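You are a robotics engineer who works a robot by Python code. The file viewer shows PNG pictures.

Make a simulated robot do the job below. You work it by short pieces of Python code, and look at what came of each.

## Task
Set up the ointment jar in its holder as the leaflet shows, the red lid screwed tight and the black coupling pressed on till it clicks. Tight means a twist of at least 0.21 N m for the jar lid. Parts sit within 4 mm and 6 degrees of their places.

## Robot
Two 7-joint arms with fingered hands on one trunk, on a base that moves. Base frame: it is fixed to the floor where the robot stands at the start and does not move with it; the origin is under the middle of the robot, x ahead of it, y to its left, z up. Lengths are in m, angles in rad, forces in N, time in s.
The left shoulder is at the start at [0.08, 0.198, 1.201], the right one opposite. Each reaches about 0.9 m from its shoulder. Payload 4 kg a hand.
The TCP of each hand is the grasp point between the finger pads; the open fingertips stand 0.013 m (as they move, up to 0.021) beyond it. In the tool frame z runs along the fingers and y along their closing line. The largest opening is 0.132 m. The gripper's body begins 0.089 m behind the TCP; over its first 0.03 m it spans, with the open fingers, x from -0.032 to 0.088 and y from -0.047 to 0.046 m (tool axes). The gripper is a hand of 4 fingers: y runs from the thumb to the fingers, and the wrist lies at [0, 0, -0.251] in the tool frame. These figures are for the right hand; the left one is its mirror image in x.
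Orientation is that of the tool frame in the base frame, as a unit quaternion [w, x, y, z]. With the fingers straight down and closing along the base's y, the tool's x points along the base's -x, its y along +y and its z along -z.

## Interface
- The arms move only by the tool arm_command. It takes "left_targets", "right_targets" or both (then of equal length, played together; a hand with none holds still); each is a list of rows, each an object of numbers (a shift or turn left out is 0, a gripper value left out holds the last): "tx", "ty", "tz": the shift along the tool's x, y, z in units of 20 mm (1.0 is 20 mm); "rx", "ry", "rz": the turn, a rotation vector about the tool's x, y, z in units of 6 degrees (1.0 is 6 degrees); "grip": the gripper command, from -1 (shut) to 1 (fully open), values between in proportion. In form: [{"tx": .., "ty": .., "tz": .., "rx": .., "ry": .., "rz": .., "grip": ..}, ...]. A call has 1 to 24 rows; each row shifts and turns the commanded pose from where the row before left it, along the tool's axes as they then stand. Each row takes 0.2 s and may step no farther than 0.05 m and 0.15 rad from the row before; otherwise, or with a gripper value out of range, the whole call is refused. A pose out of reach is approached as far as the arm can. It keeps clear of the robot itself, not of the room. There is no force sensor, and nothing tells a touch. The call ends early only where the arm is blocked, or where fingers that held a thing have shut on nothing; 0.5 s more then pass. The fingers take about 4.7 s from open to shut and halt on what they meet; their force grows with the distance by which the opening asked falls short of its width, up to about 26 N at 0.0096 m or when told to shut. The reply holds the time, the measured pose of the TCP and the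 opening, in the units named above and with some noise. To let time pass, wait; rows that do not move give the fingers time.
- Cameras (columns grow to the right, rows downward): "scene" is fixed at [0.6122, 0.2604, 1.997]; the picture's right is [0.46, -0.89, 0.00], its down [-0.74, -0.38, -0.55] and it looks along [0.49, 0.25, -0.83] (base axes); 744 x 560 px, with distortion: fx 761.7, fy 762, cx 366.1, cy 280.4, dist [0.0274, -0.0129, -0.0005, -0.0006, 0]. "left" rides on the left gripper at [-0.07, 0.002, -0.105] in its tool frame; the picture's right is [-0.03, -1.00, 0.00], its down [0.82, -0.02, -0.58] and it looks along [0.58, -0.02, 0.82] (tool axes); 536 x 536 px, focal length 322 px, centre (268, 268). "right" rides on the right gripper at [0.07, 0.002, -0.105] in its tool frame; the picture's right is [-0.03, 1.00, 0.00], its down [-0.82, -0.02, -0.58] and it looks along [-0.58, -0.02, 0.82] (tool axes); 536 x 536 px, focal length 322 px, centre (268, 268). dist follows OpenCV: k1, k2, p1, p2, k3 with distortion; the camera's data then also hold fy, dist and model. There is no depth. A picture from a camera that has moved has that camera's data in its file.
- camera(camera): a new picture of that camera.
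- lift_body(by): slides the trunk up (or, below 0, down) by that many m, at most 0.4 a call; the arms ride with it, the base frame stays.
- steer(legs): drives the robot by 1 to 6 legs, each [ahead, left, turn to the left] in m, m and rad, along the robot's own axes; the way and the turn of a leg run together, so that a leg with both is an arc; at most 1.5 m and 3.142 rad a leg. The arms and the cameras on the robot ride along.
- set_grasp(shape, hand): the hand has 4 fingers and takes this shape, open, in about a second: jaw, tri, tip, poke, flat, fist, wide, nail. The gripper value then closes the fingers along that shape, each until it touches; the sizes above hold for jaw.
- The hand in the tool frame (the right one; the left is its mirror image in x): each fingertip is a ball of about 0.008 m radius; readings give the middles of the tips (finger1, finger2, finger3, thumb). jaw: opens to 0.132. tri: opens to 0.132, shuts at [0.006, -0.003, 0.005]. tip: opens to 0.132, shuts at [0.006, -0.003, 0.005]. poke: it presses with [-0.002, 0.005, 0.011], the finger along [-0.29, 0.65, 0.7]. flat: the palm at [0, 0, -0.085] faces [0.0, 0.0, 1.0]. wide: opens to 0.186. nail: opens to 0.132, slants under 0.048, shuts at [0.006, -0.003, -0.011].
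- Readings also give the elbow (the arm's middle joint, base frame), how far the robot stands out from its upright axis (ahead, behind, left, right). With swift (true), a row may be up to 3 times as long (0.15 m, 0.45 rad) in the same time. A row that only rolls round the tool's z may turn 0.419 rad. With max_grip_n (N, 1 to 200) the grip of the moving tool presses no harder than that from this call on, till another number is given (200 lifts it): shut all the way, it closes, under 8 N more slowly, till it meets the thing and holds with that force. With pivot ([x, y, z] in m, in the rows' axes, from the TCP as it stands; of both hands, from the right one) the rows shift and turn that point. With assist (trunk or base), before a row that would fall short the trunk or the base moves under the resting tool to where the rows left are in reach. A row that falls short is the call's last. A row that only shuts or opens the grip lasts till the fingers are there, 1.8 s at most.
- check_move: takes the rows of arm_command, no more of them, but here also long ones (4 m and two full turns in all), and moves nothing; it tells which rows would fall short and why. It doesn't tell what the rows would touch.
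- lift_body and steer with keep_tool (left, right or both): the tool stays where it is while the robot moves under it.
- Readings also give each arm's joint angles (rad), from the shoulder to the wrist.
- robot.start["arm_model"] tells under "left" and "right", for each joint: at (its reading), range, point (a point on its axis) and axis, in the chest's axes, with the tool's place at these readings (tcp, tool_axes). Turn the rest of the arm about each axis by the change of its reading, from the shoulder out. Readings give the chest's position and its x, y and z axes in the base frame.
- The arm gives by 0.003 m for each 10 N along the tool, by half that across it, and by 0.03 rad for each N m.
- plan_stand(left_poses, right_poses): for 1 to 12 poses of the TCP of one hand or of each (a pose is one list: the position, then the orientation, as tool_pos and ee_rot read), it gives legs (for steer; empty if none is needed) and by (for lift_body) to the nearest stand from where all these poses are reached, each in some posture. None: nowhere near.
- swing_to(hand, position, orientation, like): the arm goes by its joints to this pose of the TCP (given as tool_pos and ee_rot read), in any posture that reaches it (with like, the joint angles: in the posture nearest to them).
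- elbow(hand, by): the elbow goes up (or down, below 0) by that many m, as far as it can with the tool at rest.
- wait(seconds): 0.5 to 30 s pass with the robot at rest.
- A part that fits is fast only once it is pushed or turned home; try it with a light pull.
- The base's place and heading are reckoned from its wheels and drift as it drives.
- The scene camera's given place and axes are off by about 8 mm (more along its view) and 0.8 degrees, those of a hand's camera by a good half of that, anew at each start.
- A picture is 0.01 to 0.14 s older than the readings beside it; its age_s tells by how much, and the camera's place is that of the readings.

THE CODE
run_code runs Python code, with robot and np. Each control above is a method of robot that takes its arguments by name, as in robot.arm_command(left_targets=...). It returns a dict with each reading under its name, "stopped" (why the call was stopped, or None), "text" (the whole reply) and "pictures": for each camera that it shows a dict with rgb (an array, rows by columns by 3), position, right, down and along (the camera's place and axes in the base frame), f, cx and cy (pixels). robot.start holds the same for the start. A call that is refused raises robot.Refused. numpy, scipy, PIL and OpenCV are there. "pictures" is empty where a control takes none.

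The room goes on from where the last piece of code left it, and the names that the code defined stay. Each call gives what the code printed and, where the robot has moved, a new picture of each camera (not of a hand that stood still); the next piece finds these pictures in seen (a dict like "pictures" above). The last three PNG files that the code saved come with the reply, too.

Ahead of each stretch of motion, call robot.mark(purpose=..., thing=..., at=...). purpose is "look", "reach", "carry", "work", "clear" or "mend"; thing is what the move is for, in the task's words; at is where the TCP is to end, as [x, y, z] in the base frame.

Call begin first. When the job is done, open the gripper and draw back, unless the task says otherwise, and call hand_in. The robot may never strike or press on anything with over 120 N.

Request:
begin()

```text
The code runs in /workdir/runs/start0.
t: 0.0
left_tool_pos: [0.5227, 0.4042, 1.0041]
left_ee_rot: [0.0, 0.001, 1.0, 0.001]
left_opening: 0.1319
left_shape: jaw
left_fingertips: [[-0.0181, 0.0739, 0.0046], [0.0186, 0.0745, 0.0044], [0.018, -0.0735, 0.005], [-0.0178, -0.0738, 0.0056]]
left_joint angles: [0.438, 0.367, 1.648, 0.037, 1.244, -2.806, 2.375]
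left_elbow: [0.2576, 0.2806, 1.1495]
right_tool_pos: [0.6378, -0.0596, 1.0051]
right_ee_rot: [-0.001, -0.001, 1.0, 0.0]
right_opening: 0.1321
right_shape: jaw
right_fingertips: [[0.0181, 0.0734, 0.0046], [-0.0181, 0.0738, 0.0053], [-0.0176, -0.0744, 0.0039], [0.018, -0.0737, 0.0047]]
right_joint angles: [-0.243, 0.82, 0.887, 0.356, 1.841, 2.866, 0.513]
right_elbow: [0.3539, -0.1313, 1.146]
trunk travel left (down, up): [-0.611, 0.229]
robot x, y, heading: [0.0, 0.0005, 0.001]
stands out: [0.697, 0.275, 0.488, 0.279]
chest position: [0.004, 0.0003, 1.2012]
chest axes: [[1.0, 0.0, -0.0032], [0.0, 1.0, -0.0011], [0.0032, 0.0011, 1.0]]
at 0 s; pictures: scene, right, left
```

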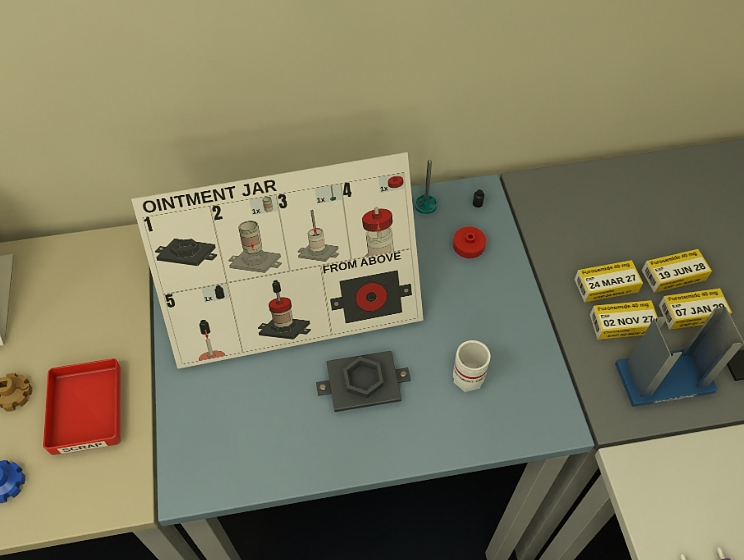

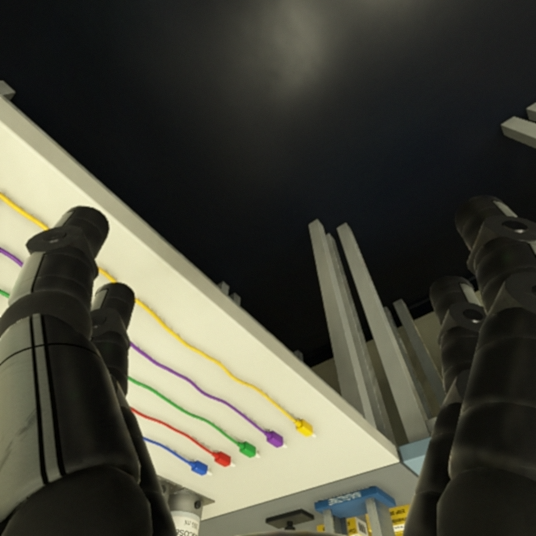

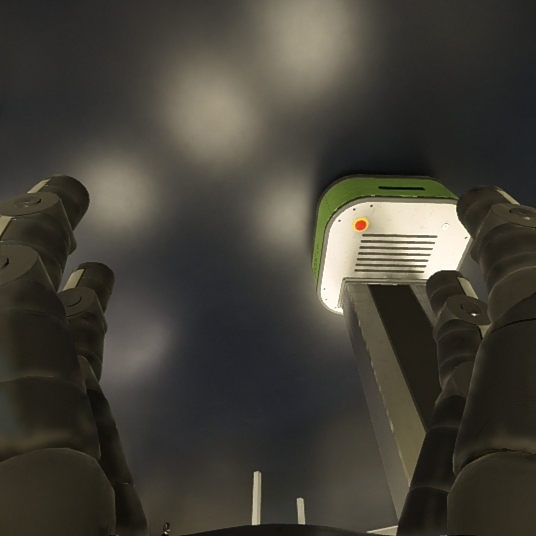

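```python
from PIL import Image
import json
s=robot.start
print(s.keys())
for k,v in s.items():
    if k not in('pictures','text'): print(k,v)
for c,p in s['pictures'].items():
    print(c,{k:v for k,v in p.items() if k!='rgb'})
def crop(rgb,box,z,name):
    im=Image.fromarray(rgb).crop(box); im=im.resize((int(im.width*z),int(im.height*z)),Image.BICUBIC); im.save(name)
ims=[robot.camera(camera='scene')['pictures']['scene']['rgb'] for i in range(12)]
sc0=np.mean(ims,0).round().astype(np.uint8)
crop(sc0,(125,145,435,375),4.5,'a.png')
crop(sc0,(300,320,510,430),6,'b.png')
crop(sc0,(395,145,515,275),8,'c.png')
```

```text
dict_keys(['stopped', 'text', 't', 'left_tool_pos', 'left_ee_rot', 'left_opening', 'left_shape', 'left_fingertips', 'left_joint angles', 'left_elbow', 'right_tool_pos', 'right_ee_rot', 'right_opening', 'right_shape', 'right_fingertips', 'right_joint angles', 'right_elbow', 'trunk travel left (down, up)', 'robot x, y, heading', 'stands out', 'chest position', 'chest axes', 'pictures', 'arm_model'])
stopped None
t 0.0
left_tool_pos [0.5227, 0.4042, 1.0041]
left_ee_rot [0.0, 0.001, 1.0, 0.001]
left_opening 0.1319
left_shape jaw
left_fingertips [[-0.0181, 0.0739, 0.0046], [0.0186, 0.0745, 0.0044], [0.018, -0.0735, 0.005], [-0.0178, -0.0738, 0.0056]]
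left_joint angles [0.438, 0.367, 1.648, 0.037, 1.244, -2.806, 2.375]
left_elbow [0.2576, 0.2806, 1.1495]
right_tool_pos [0.6378, -0.0596, 1.0051]
right_ee_rot [-0.001, -0.001, 1.0, 0.0]
right_opening 0.1321
right_shape jaw
right_fingertips [[0.0181, 0.0734, 0.0046], [-0.0181, 0.0738, 0.0053], [-0.0176, -0.0744, 0.0039], [0.018, -0.0737, 0.0047]]
right_joint angles [-0.243, 0.82, 0.887, 0.356, 1.841, 2.866, 0.513]
right_elbow [0.3539, -0.1313, 1.146]
trunk travel left (down, up) [-0.611, 0.229]
robot x, y, heading [0.0, 0.0005, 0.001]
stands out [0.697, 0.275, 0.488, 0.279]
chest position [0.004, 0.0003, 1.2012]
chest axes [[1.0, 0.0, -0.0032], [0.0, 1.0, -0.0011], [0.0032, 0.0011, 1.0]]
arm_model {'left': {'at': [0.43773, 0.36582, 1.64811, 0.03648, 1.2439, -2.80614, 2.37627], 'range': [[-1.8675, 1.8675], [-1.15192, 2.16421], [-0.45379, 1.65806], [0.03491, 2.56563], [-2.86234, 2.86234], [-2.86234, 2.86234], [-3.00197, 3.00197]], 'point': [[0.0758, 0.1962, 0.1006], [0.0761, 0.1963, 0.0006], [0.1311, 0.2219, -0.156], [0.2541, 0.2796, -0.051], [0.3476, 0.3233, -0.0376], [0.514, 0.4012, 0.0588], [0.5145, 0.4015, -0.0112]], 'axis': [[-0.0032, -0.0011, 1.0], [0.4239, -0.9057, 0.0004], [0.4239, -0.9057, 0.0004], [0.4239, -0.9057, 0.0004], [-0.802, -0.3756, -0.4645], [-0.6284, -0.6009, 0.494], [-0.0067, -0.0032, 1.0]], 'slides': [False, False, False, False, False, False, False], 'tcp': [0.5157, 0.402, -0.1925], 'tool_axes': [[-1.0, 0.001, -0.0067], [0.001, 1.0, 0.0032], [0.0067, 0.0032, -1.0]]}, 'right': {'at': [-0.24225, 0.8203, 0.8875, 0.35605, 1.84185, 2.86513, 0.51365], 'range': [[-1.8675, 1.8675], [-1.15192, 2.16421], [-0.45379, 1.65806], [0.03491, 2.56563], [-2.86234, 2.86234], [-2.86234, 2.86234], [-3.00197, 3.00197]], 'point': [[0.0758, -0.1989, 0.1002], [0.0761, -0.1988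, 0.0002], [0.1957, -0.1692, -0.1139], [0.3523, -0.1305, -0.0548], [0.4523, -0.1058, -0.04], [0.6294, -0.0621, 0.0588], [0.6298, -0.062, -0.0112]], 'axis': [[0.0032, 0.0011, -1.0], [0.24, -0.9708, -0.0003], [0.24, -0.9708, -0.0003], [0.24, -0.9708, -0.0003], [0.8537, 0.2109, 0.4762], [0.757, 0.4261, -0.4954], [0.0055, 0.0014, -1.0]], 'slides': [False, False, False, False, False, False, False], 'tcp': [0.6308, -0.0617, -0.1925], 'tool_axes': [[-1.0, 0.0002, -0.0055], [0.0002, 1.0, 0.0014], [0.0055, 0.0014, -1.0]]}}
scene {'position': array([0.6122, 0.2604, 1.997 ]), 'right': array([ 0.455 , -0.8905,  0.    ]), 'down': array([-0.7415, -0.3789, -0.5538]), 'along': array([ 0.4931,  0.252 , -0.8327]), 'f': 761.7, 'cx': 366.1, 'cy': 280.4, 'fy': 762.0, 'dist': array([ 0.0274, -0.0129, -0.0005, -0.0006,  0.    ]), 'model': 'radial', 'age_s': 0.059}
right {'position': array([ 0.5686, -0.0573,  1.1105]), 'right': array([ 2.460e-02,  9.997e-01, -7.000e-04]), 'down': array([ 0.8169, -0.0197,  0.5765]), 'along': array([ 0.5763, -0.0148, -0.8171]), 'f': 321.9, 'cx': 268.0, 'cy': 268.0, 'age_s': 0.023}
left {'position': array([0.5916, 0.4068, 1.1096]), 'right': array([ 0.0238, -0.9997, -0.0011]), 'down': array([-0.8163, -0.02  ,  0.5772]), 'along': array([-0.5771, -0.0129, -0.8165]), 'f': 321.9, 'cx': 268.0, 'cy': 268.0, 'age_s': 0.037}
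at 0 s; pictures: a.png, b.png, c.png
```

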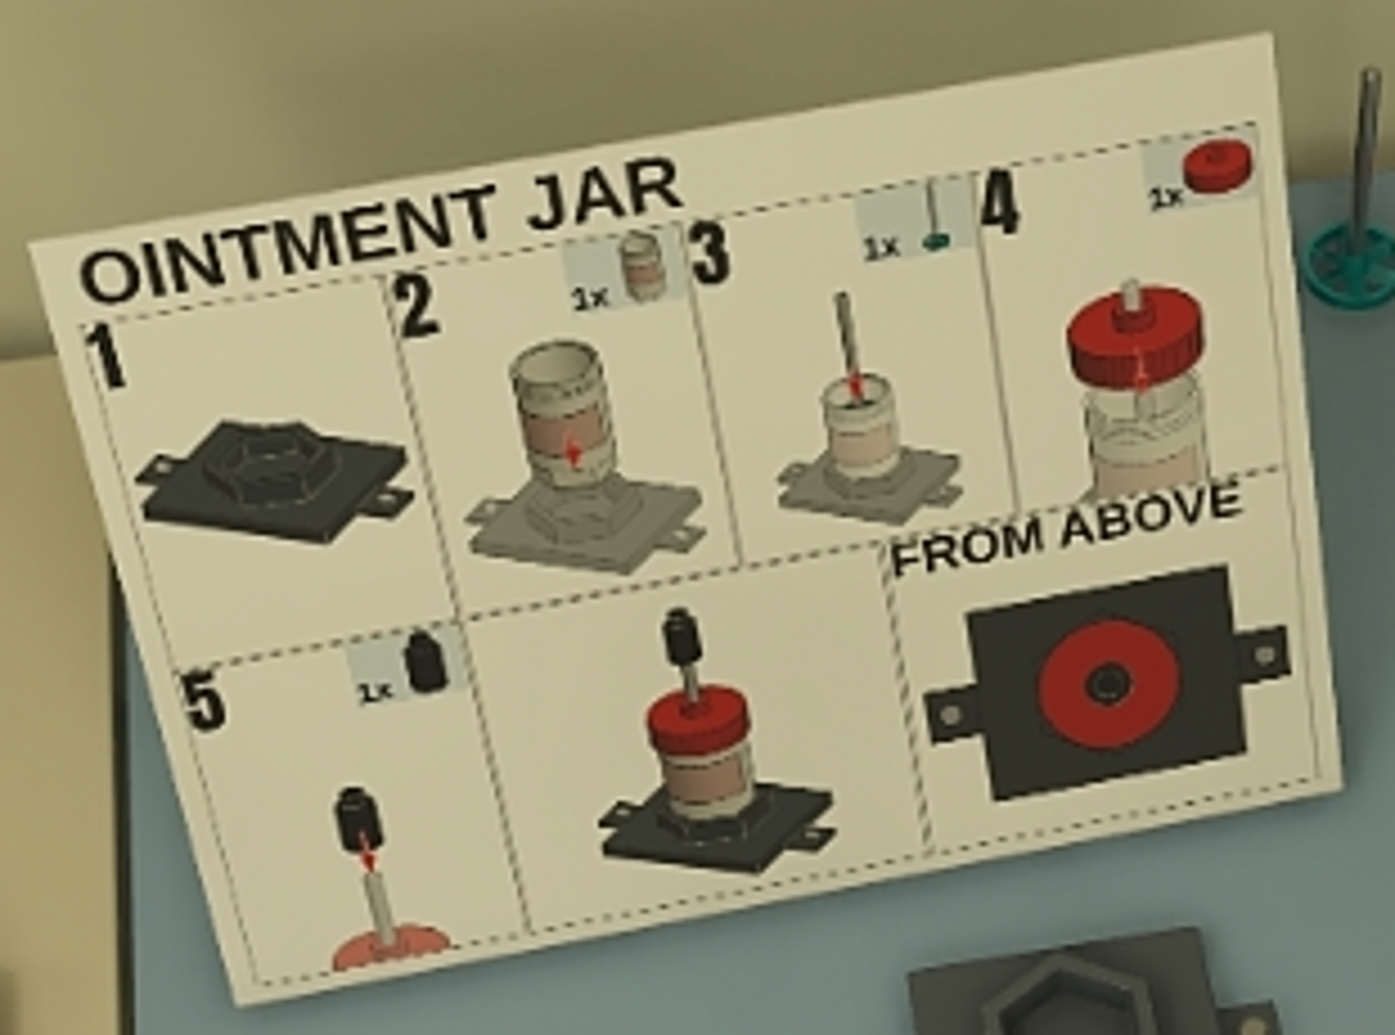

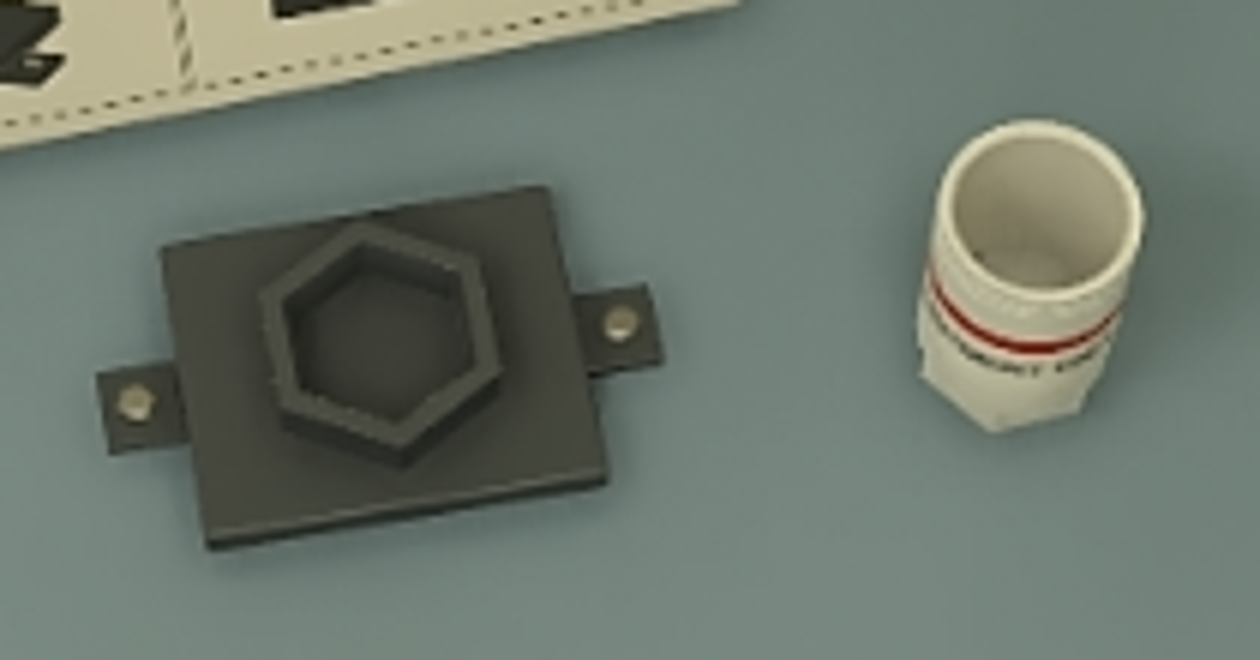

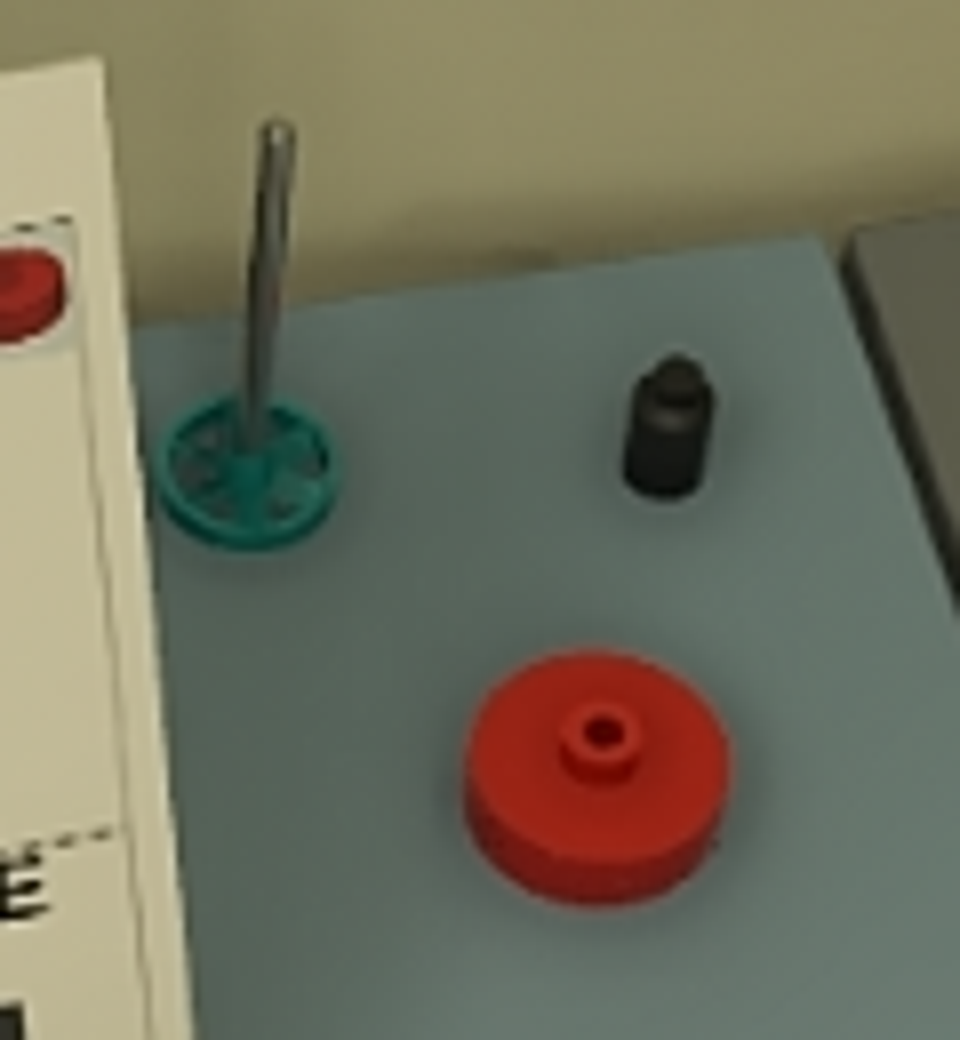

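```python
import cv2
from scipy.spatial.transform import Rotation as Rot
def snap(c,n=6):
    ps=[robot.camera(camera=c)['pictures'][c] for i in range(n)]
    p=dict(ps[-1]); p['rgb']=np.mean([q['rgb'] for q in ps],0).round().astype(np.uint8)
    for k in('position','right','down','along'): p[k]=np.mean([q[k] for q in ps],0)
    return p
def Rc(p):
    M=np.array([p['right'],p['down'],p['along']]).T
    u,_,vt=np.linalg.svd(M); return u@vt
def ray(p,u,v):
    if 'dist' in p:
        K=np.array([[p['f'],0,p['cx']],[0,p.get('fy',p['f']),p['cy']],[0,0,1]])
        x,y=cv2.undistortPoints(np.array([[[u,v]]],float),K,np.array(p['dist']))[0,0]
    else: x,y=(u-p['cx'])/p['f'],(v-p['cy'])/p['f']
    d=Rc(p)@np.array([x,y,1]); return np.array(p['position']),d/np.linalg.norm(d)
def onz(p,u,v,z):
    o,d=ray(p,u,v); return o+d*(z-o[2])/d[2]
def proj(p,X):
    X=np.atleast_2d(X); c=(X-p['position'])@Rc(p); x=c[:,0]/c[:,2]; y=c[:,1]/c[:,2]
    if 'dist' in p:
        k1,k2,p1,p2,k3=p['dist']; r=x*x+y*y; g=1+k1*r+k2*r*r+k3*r**3
        x,y=x*g+2*p1*x*y+p2*(r+2*x*x),y*g+p1*(r+2*y*y)+2*p2*x*y
    return np.c_[p['f']*x+p['cx'],p.get('fy',p['f'])*y+p['cy']]
def tri(*obs):
    A=np.zeros((3,3));b=np.zeros(3);rs=[ray(*o) for o in obs]
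    for o,d in rs:
        M=np.eye(3)-np.outer(d,d);A+=M;b+=M@o
    X=np.linalg.solve(A,b); return X,[round(float(np.linalg.norm(np.cross(X-o,d))),4) for o,d in rs]
np.set_printoptions(precision=4,suppress=True)
S0=snap('scene',10); R0=snap('right'); L0=snap('left')
crop(R0['rgb'],(250,400,470,536),6,'a.png')
crop(S0['rgb'],(544,300,744,560),5,'b.png')
```

```text
at 0 s; pictures: a.png, b.png
```

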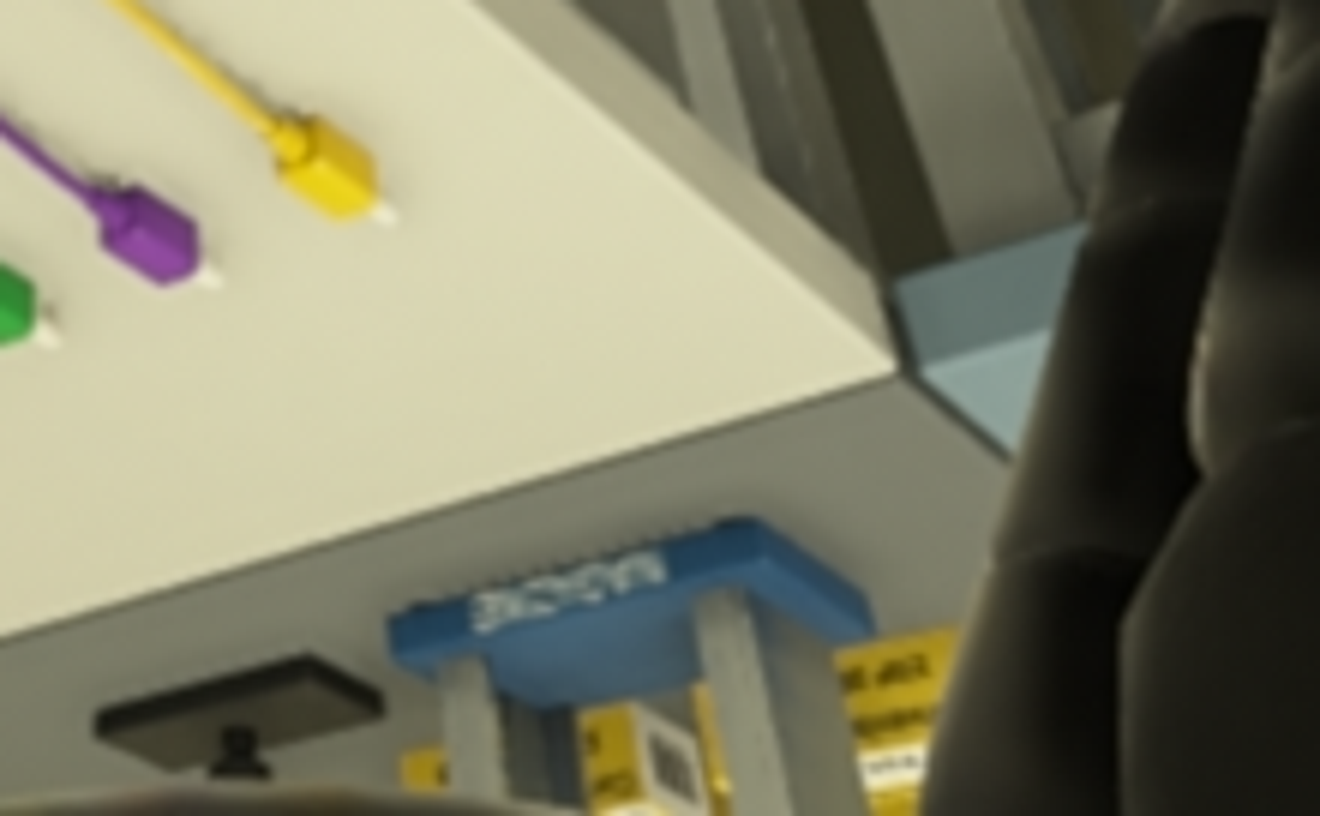

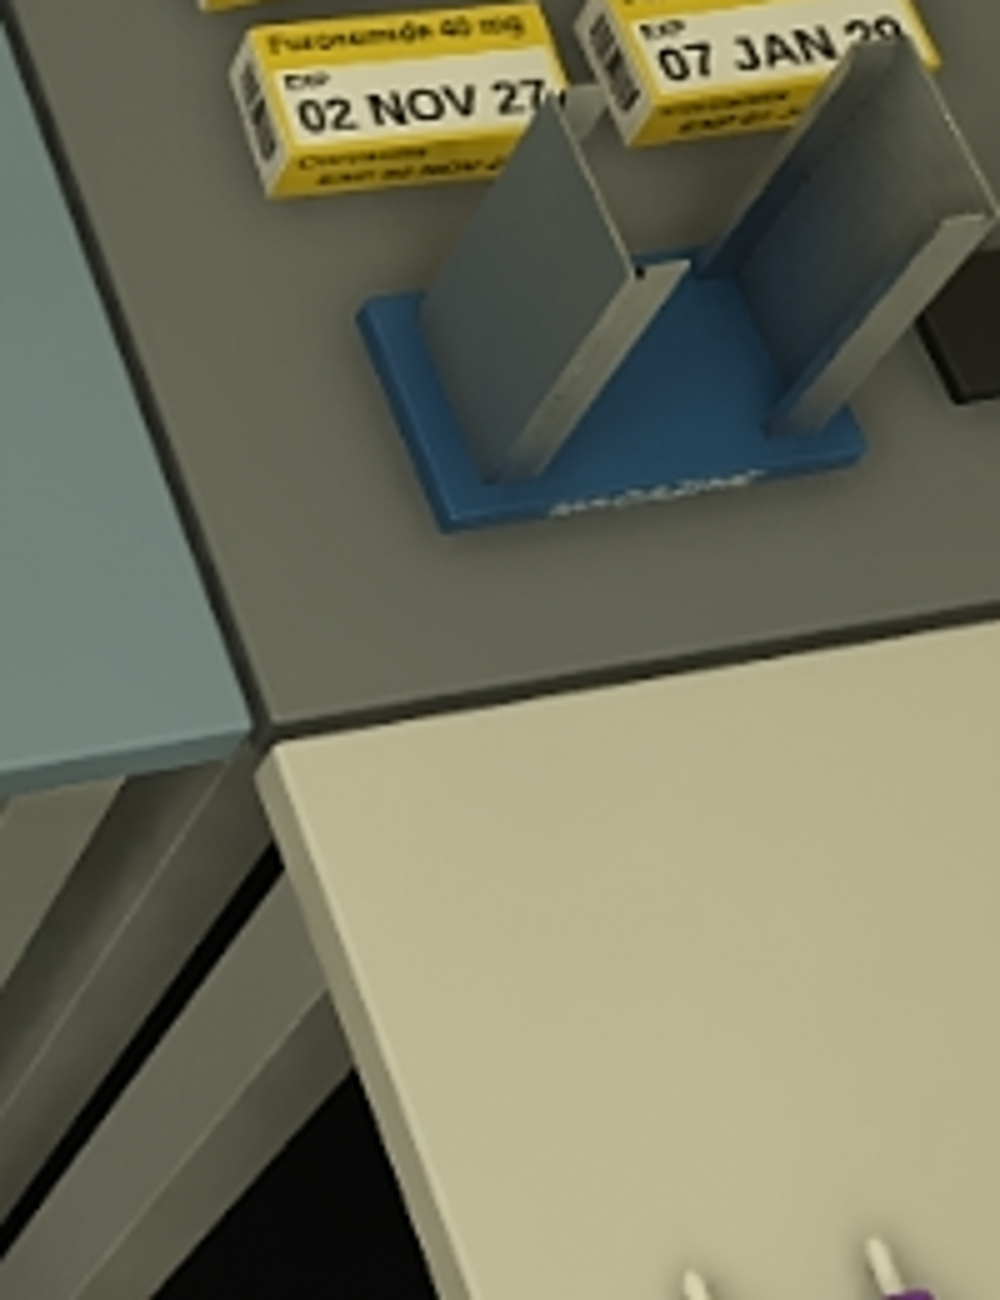

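```python
def cp(box,z,x,y): return box[0]+x/z-0.5, box[1]+y/z-0.5
a=lambda x,y:(R0,)+cp((250,400),6,x,y); b=lambda x,y:(S0,)+cp((544,300),5,x,y)
print(tri(a(920,371),b(250,726)),tri(a(897,370),b(273,746)),tri(a(397,220),b(690,1270)),tri(a(218,284),b(872,1238)),tri(a(752,517),b(445,535)),sep='\n')
zt=tri(a(920,371),b(250,726))[0][2]
for n,(u,v,h) in dict(c1=(594,445,0),c2=(160,521,0),c3=(497,174,0),holder=(363,376,.025),jar=(468,378,0),blade=(426,204,.005),lid=(469,245,0),coup=(478,204,0),lf1=(178,368,0),lf2=(423,320,0),white1=(598,449,0),white2=(638,560,0),left1=(0,550,0),wall=(0,242,0),wall2=(744,137,0)).items(): print(n,onz(S0,u,v,zt+h))
print([onz(R0,u,v,zt) for u,v in((0,120),(200,292),(399,461))])
```

```text
(array([1.1722, 0.1539, 0.8507]), [0.0085, 0.0085])
(array([1.1684, 0.1458, 0.8521]), [0.0087, 0.0087])
(array([ 1.0678, -0.0056,  0.8593]), [0.0099, 0.0099])
(array([ 1.1026, -0.0507,  0.8574]), [0.0094, 0.0094])
(array([1.2622, 0.1191, 0.8538]), [0.0092, 0.0092])
c1 [1.1771 0.1455 0.8507]
c2 [0.7686 0.6847 0.8507]
c3 [1.6358 0.491  0.8507]
holder [1.1072 0.519  0.8757]
jar [1.1946 0.3675 0.8507]
blade [1.498  0.5834 0.8557]
lid [1.4489 0.4725 0.8507]
coup [1.5476 0.4952 0.8507]
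lf1 [0.9907 0.8077 0.8507]
lf2 [1.2623 0.481  0.8507]
white1 [1.1736 0.138  0.8507]
white2 [1.0376 0.036  0.8507]
left1 [0.63   0.8667 0.8507]
wall [1.0577 1.2517 0.8507]
wall2 [1.9581 0.0774 0.8507]
[array([ 0.6119, -0.2586,  0.8507]), array([ 0.7808, -0.1336,  0.8507]), array([1.1612, 0.1521, 0.8507])]
at 0 s; pictures: none, as the robot has not moved
```

```python
crop(L0['rgb'],(300,160,490,400),5,'a.png')
crop(np.clip(S0['rgb']*1.8,0,255).astype(np.uint8),(100,420,660,560),2.5,'b.png')
crop(np.clip(R0['rgb']*1.8,0,255).astype(np.uint8),(280,60,536,480),3,'c.png')
TH=np.radians(37.1); U=np.array([np.cos(TH),np.sin(TH),0]); V=np.array([-np.sin(TH),np.cos(TH),0]); Z=np.array([0,0,1.])
def uv(X): return np.array([X@U,X@V,X[2]])
def W(u,v,z): return u*U+v*V+z*Z
def Rdown(yaw): return Rot.from_euler('z',yaw).as_matrix()@np.diag([-1.,1,-1])
def quat(R):
    x,y,z,w=Rot.from_matrix(R).as_quat(); return [w,x,y,z]
def pose(p,R): return [float(x) for x in list(p)+quat(R)]
P=[pose(W(1.196,-.254,.95),Rdown(TH)),pose(W(1.196,-.254,1.06),Rdown(TH)),pose(W(1.1745,-.4275,.92),Rdown(TH)),pose(W(1.44,-.497,.87),Rdown(TH))]
print(robot.plan_stand(right_poses=P)['text'])
print(robot.plan_stand(right_poses=P+[pose(W(1.547,-.438,.97),Rdown(TH)),pose(W(1.533,-.5385,.875),Rdown(TH))])['text'])
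for z in(1.0,1.03,1.06,1.09,1.12): print(z,uv(onz(S0,408,152,z)),uv(onz(S0,131,198,z)))
for z in(.95,.97,.98,.99,1.0): print(z,uv(onz(S0,429.3,160.5,z)))
```

```text
legs: [[0.9, 0.375, 0.0], [0.0, 0.0, 0.524]]
by: 0.2
legs: [[0.9, 0.375, 0.0], [0.0, 0.0, 0.524]]
by: 0.2
1.0 [ 1.5537 -0.3976  1.    ] [1.5317 0.0845 1.    ]
1.03 [ 1.5264 -0.3905  1.03  ] [1.505  0.0771 1.03  ]
1.06 [ 1.4991 -0.3834  1.06  ] [1.4784 0.0697 1.06  ]
1.09 [ 1.4717 -0.3763  1.09  ] [1.4517 0.0623 1.09  ]
1.12 [ 1.4444 -0.3692  1.12  ] [1.425  0.0549 1.12  ]
0.95 [ 1.5717 -0.4437  0.95  ]
0.97 [ 1.554  -0.4383  0.97  ]
0.98 [ 1.5452 -0.4356  0.98  ]
0.99 [ 1.5364 -0.433   0.99  ]
1.0 [ 1.5275 -0.4303  1.    ]
at 0 s; pictures: scene, a.png, b.png, c.png
```

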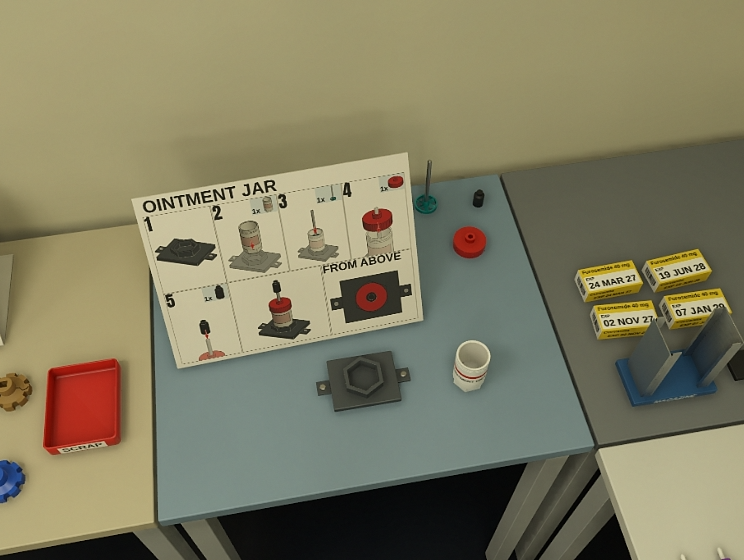

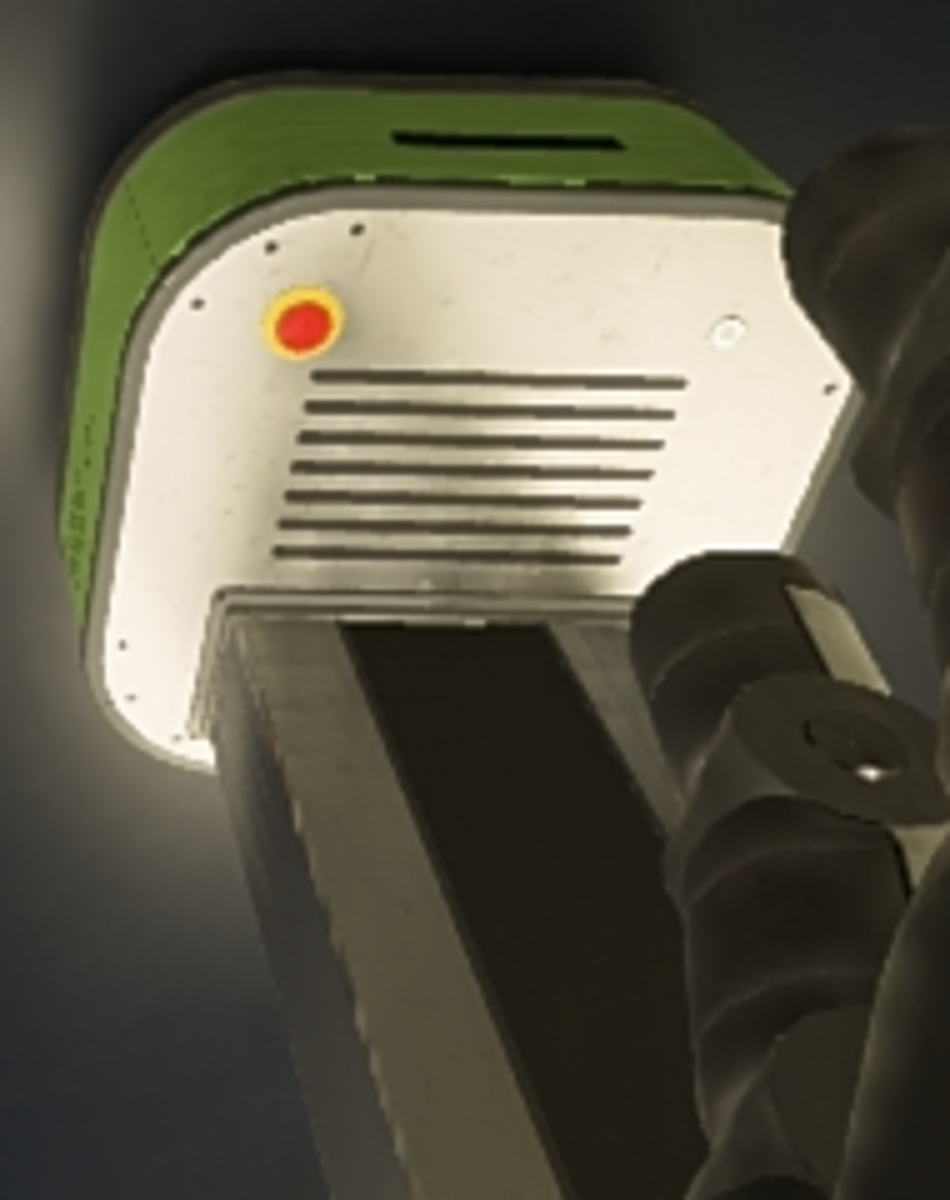

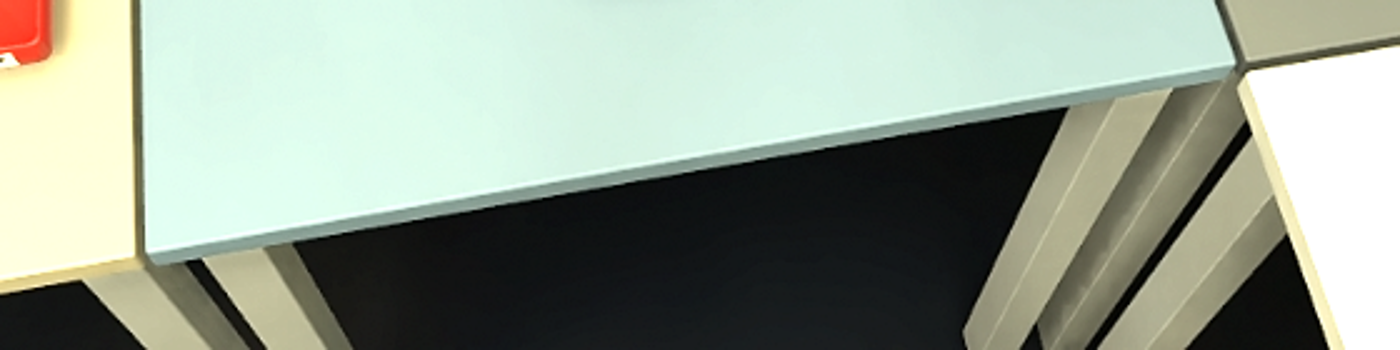

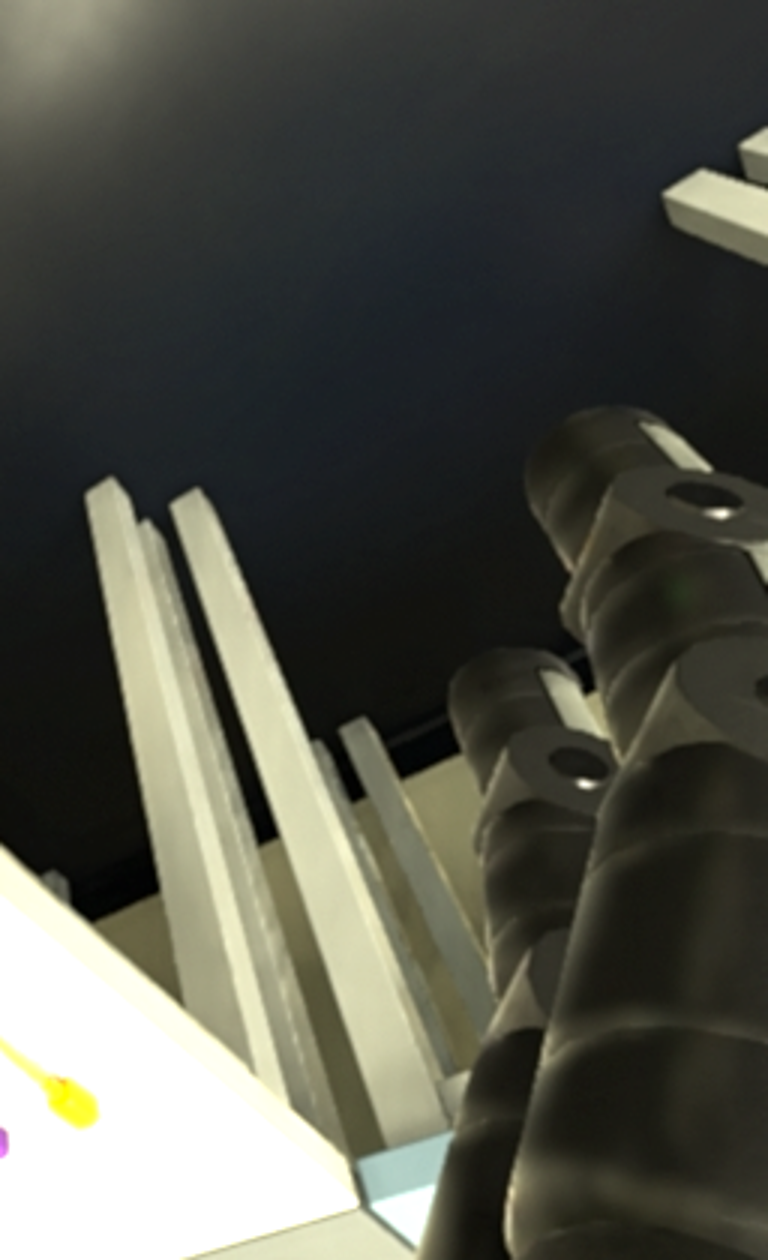

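```python
a=lambda x,y:(L0,)+cp((300,160),5,x,y)
for z in(0.02,0.05): print('skirt',z,[onz(*a(x,y),z) for x,y in((300,68),(620,78),(78,250),(56,510),(150,125))])
for z in(0.2,0.25,0.3): print('top',z,[onz(*a(x,y),z) for x,y in((400,185),(750,195),(120,380),(85,660),(860,400),(795,550),(235,615))])
c=lambda x,y:(R0,)+cp((280,60),3,x,y)
print('legs',[uv(onz(*c(x,y),0)) for x,y in((85,495),(112,477),(128,492),(170,505),(198,487),(212,503),(662,195),(702,168),(668,222),(740,145))])
print('white edge',[uv(onz(R0,u,v,.85)) for u,v in((0,120),(200,292),(399,461))],uv(onz(R0,403,461.5,.85)))
AM=robot.start['arm_model']
def fk(h,q,full=False):
    m=AM[h];R=np.eye(3);t=np.zeros(3);pts=[]
    for i in range(7):
        p=np.array(m['point'][i]);ax=np.array(m['axis'][i]);ax=ax/np.linalg.norm(ax)
        pts.append(R@p+t)
        Ri=Rot.from_rotvec(ax*(q[i]-m['at'][i])).as_matrix()
        t=t+R@(p-Ri@p);R=R@Ri
    P=R@np.array(m['tcp'])+t;Rt=R@np.array(m['tool_axes']).T
    return (P,Rt,np.array(pts)) if full else (P,Rt)
from scipy.optimize import least_squares
def ik(h,P,R,q0,w=0.003):
    rg=np.array(AM[h]['range']);q0=np.clip(q0,rg[:,0]+1e-3,rg[:,1]-1e-3)
    def f(q):
        p,r=fk(h,q);return np.r_[p-P,.3*Rot.from_matrix(r@R.T).as_rotvec(),w*(q-q0)]
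    s=least_squares(f,q0,bounds=(rg[:,0],rg[:,1]));return s.x,np.linalg.norm(s.fun[:6])
q=np.array(AM['right']['at'])
for z in(-.1,-.2,-.33,-.45):
  for x in(.25,.3,.4,.5,.6,.65,.7,.72):
    qq,e=ik('right',np.array([x,-.2,z]),Rdown(0),q);print(z,x,qq.round(2),round(e,4))
```

```text
skirt 0.02 [array([0.2277, 0.0854, 0.02  ]), array([ 0.226, -0.136,  0.02 ]), array([0.0888, 0.223 , 0.02  ]), array([-0.1417,  0.216 ,  0.02  ]), array([0.1848, 0.1828, 0.02  ])]
skirt 0.05 [array([0.2377, 0.0943, 0.05  ]), array([ 0.2361, -0.121 ,  0.05  ]), array([0.1027, 0.228 , 0.05  ]), array([-0.1215,  0.2212,  0.05  ]), array([0.196, 0.189, 0.05 ])]
top 0.2 [array([0.2186, 0.0654, 0.2   ]), array([ 0.2174, -0.1459,  0.2   ]), array([0.0816, 0.2163, 0.2   ]), array([-0.1519,  0.2131,  0.2   ]), array([ 0.0785, -0.2669,  0.2   ]), array([-0.0414, -0.2684,  0.2   ]), array([-0.1078,  0.1105,  0.2   ])]
top 0.25 [array([0.2391, 0.0842, 0.25  ]), array([ 0.238 , -0.1155,  0.25  ]), array([0.1097, 0.2268, 0.25  ]), array([-0.111 ,  0.2237,  0.25  ]), array([ 0.1067, -0.2298,  0.25  ]), array([-0.0066, -0.2313,  0.25  ]), array([-0.0694,  0.1268,  0.25  ])]
top 0.3 [array([0.2596, 0.103 , 0.3   ]), array([ 0.2585, -0.0851,  0.3   ]), array([0.1377, 0.2373, 0.3   ]), array([-0.0701,  0.2344,  0.3   ]), array([ 0.1349, -0.1928,  0.3   ]), array([ 0.0282, -0.1942,  0.3   ]), array([-0.0309,  0.1431,  0.3   ])]
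legs [array([ 0.9665, -0.6292,  0.    ]), array([ 0.9667, -0.5879,  0.    ]), array([ 0.9972, -0.5836,  0.    ]), array([ 1.0468, -0.5514,  0.    ]), array([ 1.0469, -0.5097,  0.    ]), array([ 1.0781, -0.5074,  0.    ]), array([1.0541, 0.0573, 0.    ]), array([1.0528, 0.0982, 0.    ]), array([1.0866, 0.0543, 0.    ]), array([1.0542, 0.1353, 0.    ])]
white edge [array([ 0.3318, -0.5759,  0.85  ]), array([ 0.5424, -0.578 ,  0.85  ]), array([ 1.0195, -0.5796,  0.85  ])] [ 1.0255 -0.5751  0.85  ]
-0.1 0.25 [0.01 0.29 1.66 0.03 1.84 2.86 0.27] 0.3187
-0.1 0.3 [0.01 0.34 1.66 0.03 1.84 2.86 0.27] 0.2727
-0.1 0.4 [0.   0.41 1.66 0.03 1.84 2.86 0.27] 0.1797
-0.1 0.5 [0.   0.47 1.66 0.03 1.84 2.86 0.27] 0.0899
-0.1 0.6 [0.   0.78 1.32 0.03 1.84 2.86 0.27] 0.0347
-0.1 0.65 [0.   1.15 0.87 0.03 1.84 2.86 0.27] 0.0011
-0.1 0.7 [0.   1.58 0.11 0.3  2.04 2.65 0.47] 0.0005
-0.1 0.72 [ 0.    1.79 -0.19  0.33  2.2   2.44  0.63] 0.0112
-0.2 0.25 [ 0.01 -1.15  1.09  2.42  1.84  2.86  0.27] 0.126
-0.2 0.3 [ 0.01 -1.15  1.66  1.77  1.84  2.86  0.27] 0.1075
-0.2 0.4 [ 0.   -0.85  1.66  1.49  1.84  2.86  0.27] 0.0994
-0.2 0.5 [0.   0.24 1.66 0.15 1.84 2.86 0.27] 0.0513
-0.2 0.6 [0.   0.54 1.32 0.2  1.84 2.86 0.27] 0.0001
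-0.2 0.65 [0.   0.83 0.88 0.33 1.92 2.79 0.34] 0.0
-0.2 0.7 [0.   1.21 0.34 0.38 2.14 2.52 0.57] 0.0002
-0.2 0.72 [ 0.    1.51 -0.03  0.34  2.31  2.29  0.73] 0.0009
-0.33 0.25 [ 0.01 -1.15  1.15  2.13  1.84  2.86  0.27] 0.0334
-0.33 0.3 [ 0.01 -1.15  1.53  1.71  1.84  2.86  0.27] 0.0175
-0.33 0.4 [ 0.   -0.77  1.66  1.18  1.84  2.86  0.27] 0.0057
-0.33 0.5 [ 0.   -0.2   1.4   0.85  1.85  2.86  0.27] 0.0001
-0.33 0.6 [0.   0.37 0.89 0.74 2.02 2.67 0.45] 0.0
-0.33 0.65 [0.   0.65 0.63 0.62 2.19 2.46 0.62] 0.0
-0.33 0.7 [0.   1.04 0.26 0.43 2.39 2.16 0.82] 0.0002
-0.33 0.72 [ 0.    1.37 -0.12  0.34  2.51  1.94  0.94] 0.0018
-0.45 0.25 [ 0.01 -0.81  0.6   2.19  2.06  2.62  0.48] 0.0002
-0.45 0.3 [ 0.01 -0.7   0.72  1.98  2.    2.69  0.42] 0.0001
-0.45 0.4 [ 0.   -0.43  0.84  1.59  2.02  2.66  0.45] 0.0001
-0.45 0.5 [ 0.   -0.08  0.79  1.2   2.17  2.49  0.59] 0.0001
-0.45 0.6 [0.   0.35 0.62 0.79 2.36 2.2  0.79] 0.0001
-0.45 0.65 [0.   0.65 0.41 0.57 2.48 2.   0.9 ] 0.0001
-0.45 0.7 [ 0.    1.24 -0.18  0.33  2.65  1.64  1.07] 0.0062
-0.45 0.72 [ 0.    1.26 -0.2   0.33  2.66  1.6   1.09] 0.0211
at 0 s; pictures: none, as the robot has not moved
```

```python
print([uv(onz(*c(x,y),0)) for x,y in((385,745),(445,718),(340,730),(365,716),(378,728),(570,658))])
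for z in (.06,.08,.1,.12): print([uv(onz(*c(x,y),z)) for x,y in((90,920),(400,780),(600,690))])
def feas(r,z,tilt=0):
    R=Rot.from_euler('y',-tilt,degrees=True).as_matrix()@Rdown(0)
    best=9
    for q0 in([0,-.6,.9,1.6,2,2.6,.4],[0,.7,.4,.5,2.4,2,.9]):
        qq,e=ik('right',np.array([r+.076,-.2,z]),R,np.array(q0),w=.0005);best=min(best,e)
        if e<1e-3:break
    return best<1e-3
rs=np.arange(.2,.68,.025)
for tilt in(0,12):
  print(tilt,rs)
  for z in np.arange(-.26,-.6,-.03):
    print(round(z,2),''.join('#' if feas(r,z,tilt) else '.' for r in rs))
```

```text
[array([ 1.6102, -0.5114,  0.    ]), array([ 1.6153, -0.4172,  0.    ]), array([ 1.5389, -0.5519,  0.    ]), array([ 1.5365, -0.5099,  0.    ]), array([ 1.5711, -0.5049,  0.    ]), array([ 1.6183, -0.2311,  0.    ])]
[array([ 1.6081, -1.0661,  0.06  ]), array([ 1.6259, -0.5172,  0.06  ]), array([ 1.636 , -0.2259,  0.06  ])]
[array([ 1.5855, -1.0532,  0.08  ]), array([ 1.6029, -0.5147,  0.08  ]), array([ 1.6128, -0.229 ,  0.08  ])]
[array([ 1.5628, -1.0403,  0.1   ]), array([ 1.58  , -0.5123,  0.1   ]), array([ 1.5896, -0.2321,  0.1   ])]
[array([ 1.5402, -1.0274,  0.12  ]), array([ 1.557 , -0.5098,  0.12  ]), array([ 1.5664, -0.2352,  0.12  ])]
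0 [0.2   0.225 0.25  0.275 0.3   0.325 0.35  0.375 0.4   0.425 0.45  0.475
 0.5   0.525 0.55  0.575 0.6   0.625 0.65  0.675]
-0.26 ..........########..
-0.29 .........#########..
-0.32 .......###########..
-0.35 ..################..
-0.38 ##################..
-0.41 ##################..
-0.44 #################...
-0.47 #################...
-0.5 ################....
-0.53 ################....
-0.56 ###############.....
-0.59 ###############.....
12 [0.2   0.225 0.25  0.275 0.3   0.325 0.35  0.375 0.4   0.425 0.45  0.475
 0.5   0.525 0.55  0.575 0.6   0.625 0.65  0.675]
-0.26 ........############
-0.29 ..##################
-0.32 ####################
-0.35 ####################
-0.38 ####################
-0.41 ####################
-0.44 ###################.
-0.47 ###################.
-0.5 ##################..
-0.53 ##################..
-0.56 #################...
-0.59 #################...
at 0 s; pictures: none, as the robot has not moved
```

```python
from scipy.spatial.transform import Slerp
from scipy.interpolate import BSpline
def state(n=4,h='right'):
    rs=[robot.camera(camera=h) for i in range(n)]
    return rs
t=robot.camera(camera='right'); print([k for k in t.keys()])
def q2R(q): return Rot.from_quat([q[1],q[2],q[3],q[0]]).as_matrix()
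last={'r':robot.start}
def cur(h='right'):
    r=last['r']; return np.array(r[h+'_tool_pos']),q2R(r[h+'_ee_rot'])
def rep(r,h='right'):
    last['r']=r; p,R=cur(h)
    e=Rot.from_matrix(Rot.from_euler('z',-TH).as_matrix()@R@np.diag([-1.,1,-1])).as_euler('ZYX',degrees=True)
    print('t',r['t'],'stop',r['stopped'],'uvz',uv(p),'ypr',e.round(2),'open',r[h+'_opening'],'q',r[h+'_joint angles'],'chest',r['chest position'])
def mkrows(p0,R0,ps,Rs,gs=None):
    rows=[]
    for i,(p,R) in enumerate(zip(ps,Rs)):
        t=R0.T@(p-p0)/.02; r=Rot.from_matrix(R0.T@R).as_rotvec()/np.radians(6)
        d=dict(tx=t[0],ty=t[1],tz=t[2],rx=r[0],ry=r[1],rz=r[2])
        if gs is not None and gs[i] is not None: d['grip']=gs[i]
        rows.append({k:round(float(v),5) for k,v in d.items()}); p0,R0=p,R
    return rows
def plan(ctrl,R1=None,step=.03,grip=None,h='right',rstep=.11,start=None,rspan=(0,1)):
    p0,R0=start or cur(h); R1=R0 if R1 is None else R1
    C=np.array([p0]+list(ctrl)); k=min(2,len(C)-1)
    sp=BSpline(np.r_[[0]*k,np.linspace(0,1,len(C)-k+1),[1]*k],C,k); X=sp(np.linspace(0,1,400))
    s=np.r_[0,np.cumsum(np.linalg.norm(np.diff(X,axis=0),axis=1))]+np.linspace(0,1e-9,400)
    ang=Rot.from_matrix(R0.T@R1).magnitude()
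    n=int(min(24,max(1,np.ceil(1.25*s[-1]/step),np.ceil(1.25*ang/rstep/(rspan[1]-rspan[0])))))
    tt=np.arange(1,n+1)/n; f=.5*tt+.5*(3*tt**2-2*tt**3)
    ps=[np.array([np.interp(x*s[-1],s,X[:,j]) for j in range(3)]) for x in f]
    Rs=Slerp([0,1],Rot.from_matrix([R0,R1]))(np.clip((f-rspan[0])/(rspan[1]-rspan[0]),0,1)).as_matrix()
    return mkrows(p0,R0,ps,Rs,[grip]*n)
def chk(rows,h='right'): print(robot.check_move(**{h+'_targets':rows})['text'])
def go(rows,h='right',**k):
    r=robot.arm_command(**{h+'_targets':rows},**k); rep(r,h); return r
def G(o): return float(np.clip(2*o/.132-1,-1,1))
def mark(pu,th,p): robot.mark(purpose=pu,thing=th,at=[round(float(x),4) for x in p])
mark('reach','ointment jar',W(1.1745,-.415,.92))
rep(robot.lift_body(by=.21))
rows=plan([np.array([.52,-.10,1.06]),np.array([.30,-.185,1.03])],Rdown(0),step=.04)
chk(rows)
```

```text
['stopped', 'text', 'taken', 'pictures']
t 3.1 stop None uvz [ 0.4736 -0.4321  1.2141] ypr [-36.99   0.11  -0.11] open 0.1321 q [-0.243, 0.827, 0.894, 0.342, 1.84, 2.866, 0.513] chest [0.0053, 0.0014, 1.4089]
every row is in reach
right fingertips at the last pose, as now bent (base frame): [[0.28, -0.111, 1.025], [0.316, -0.112, 1.025], [0.315, -0.26, 1.025], [0.279, -0.259, 1.025]]
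at 3 s; pictures: scene, right, left
```

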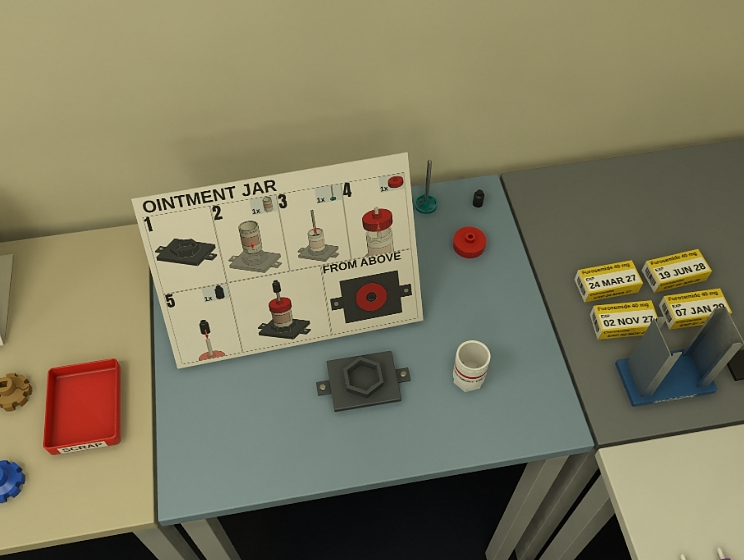

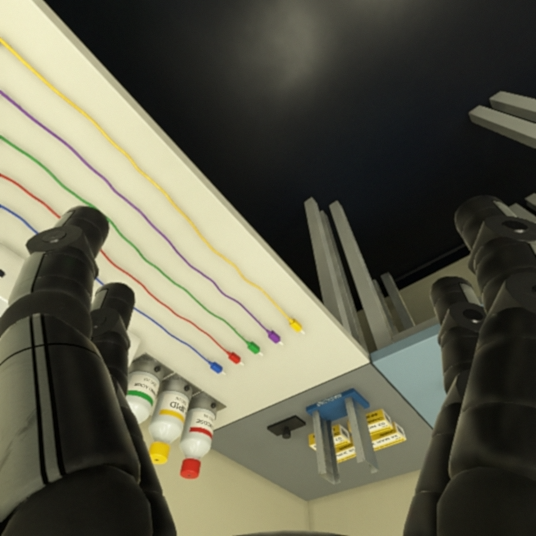

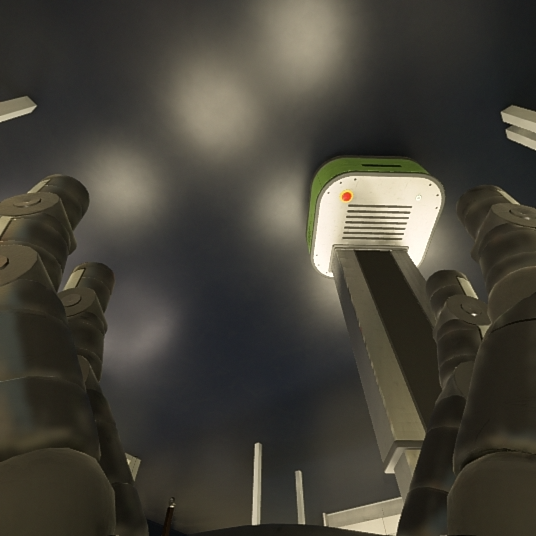

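```python
go(rows)
r=robot.steer(legs=[[0.729,0,float(TH)]]); rep(r)
b=r['robot x, y, heading']; print(uv(np.array([b[0],b[1],0])),np.degrees(b[2]),r['stands out'])
R1=snap('right'); S1=snap('scene'); L1=snap('left')
```

```text
t 6.0 stop None uvz [ 0.1255 -0.3274  1.0299] ypr [-37.1   -0.11   0.  ] open 0.1321 q [-0.052, -1.131, 1.384, 1.756, 2.009, 2.683, 0.49] chest [0.0002, 0.0012, 1.41]
t 10.9 stop None uvz [ 0.9908 -0.4202  1.0294] ypr [ 0.1  -0.11 -0.04] open 0.1321 q [-0.056, -1.133, 1.389, 1.751, 2.005, 2.684, 0.49] chest [0.6946, 0.2333, 1.4096]
[ 0.6937 -0.236   0.    ] 36.955777785938096 [0.615, 0.275, 0.487, 0.275]
at 11 s; pictures: scene, right, left
```

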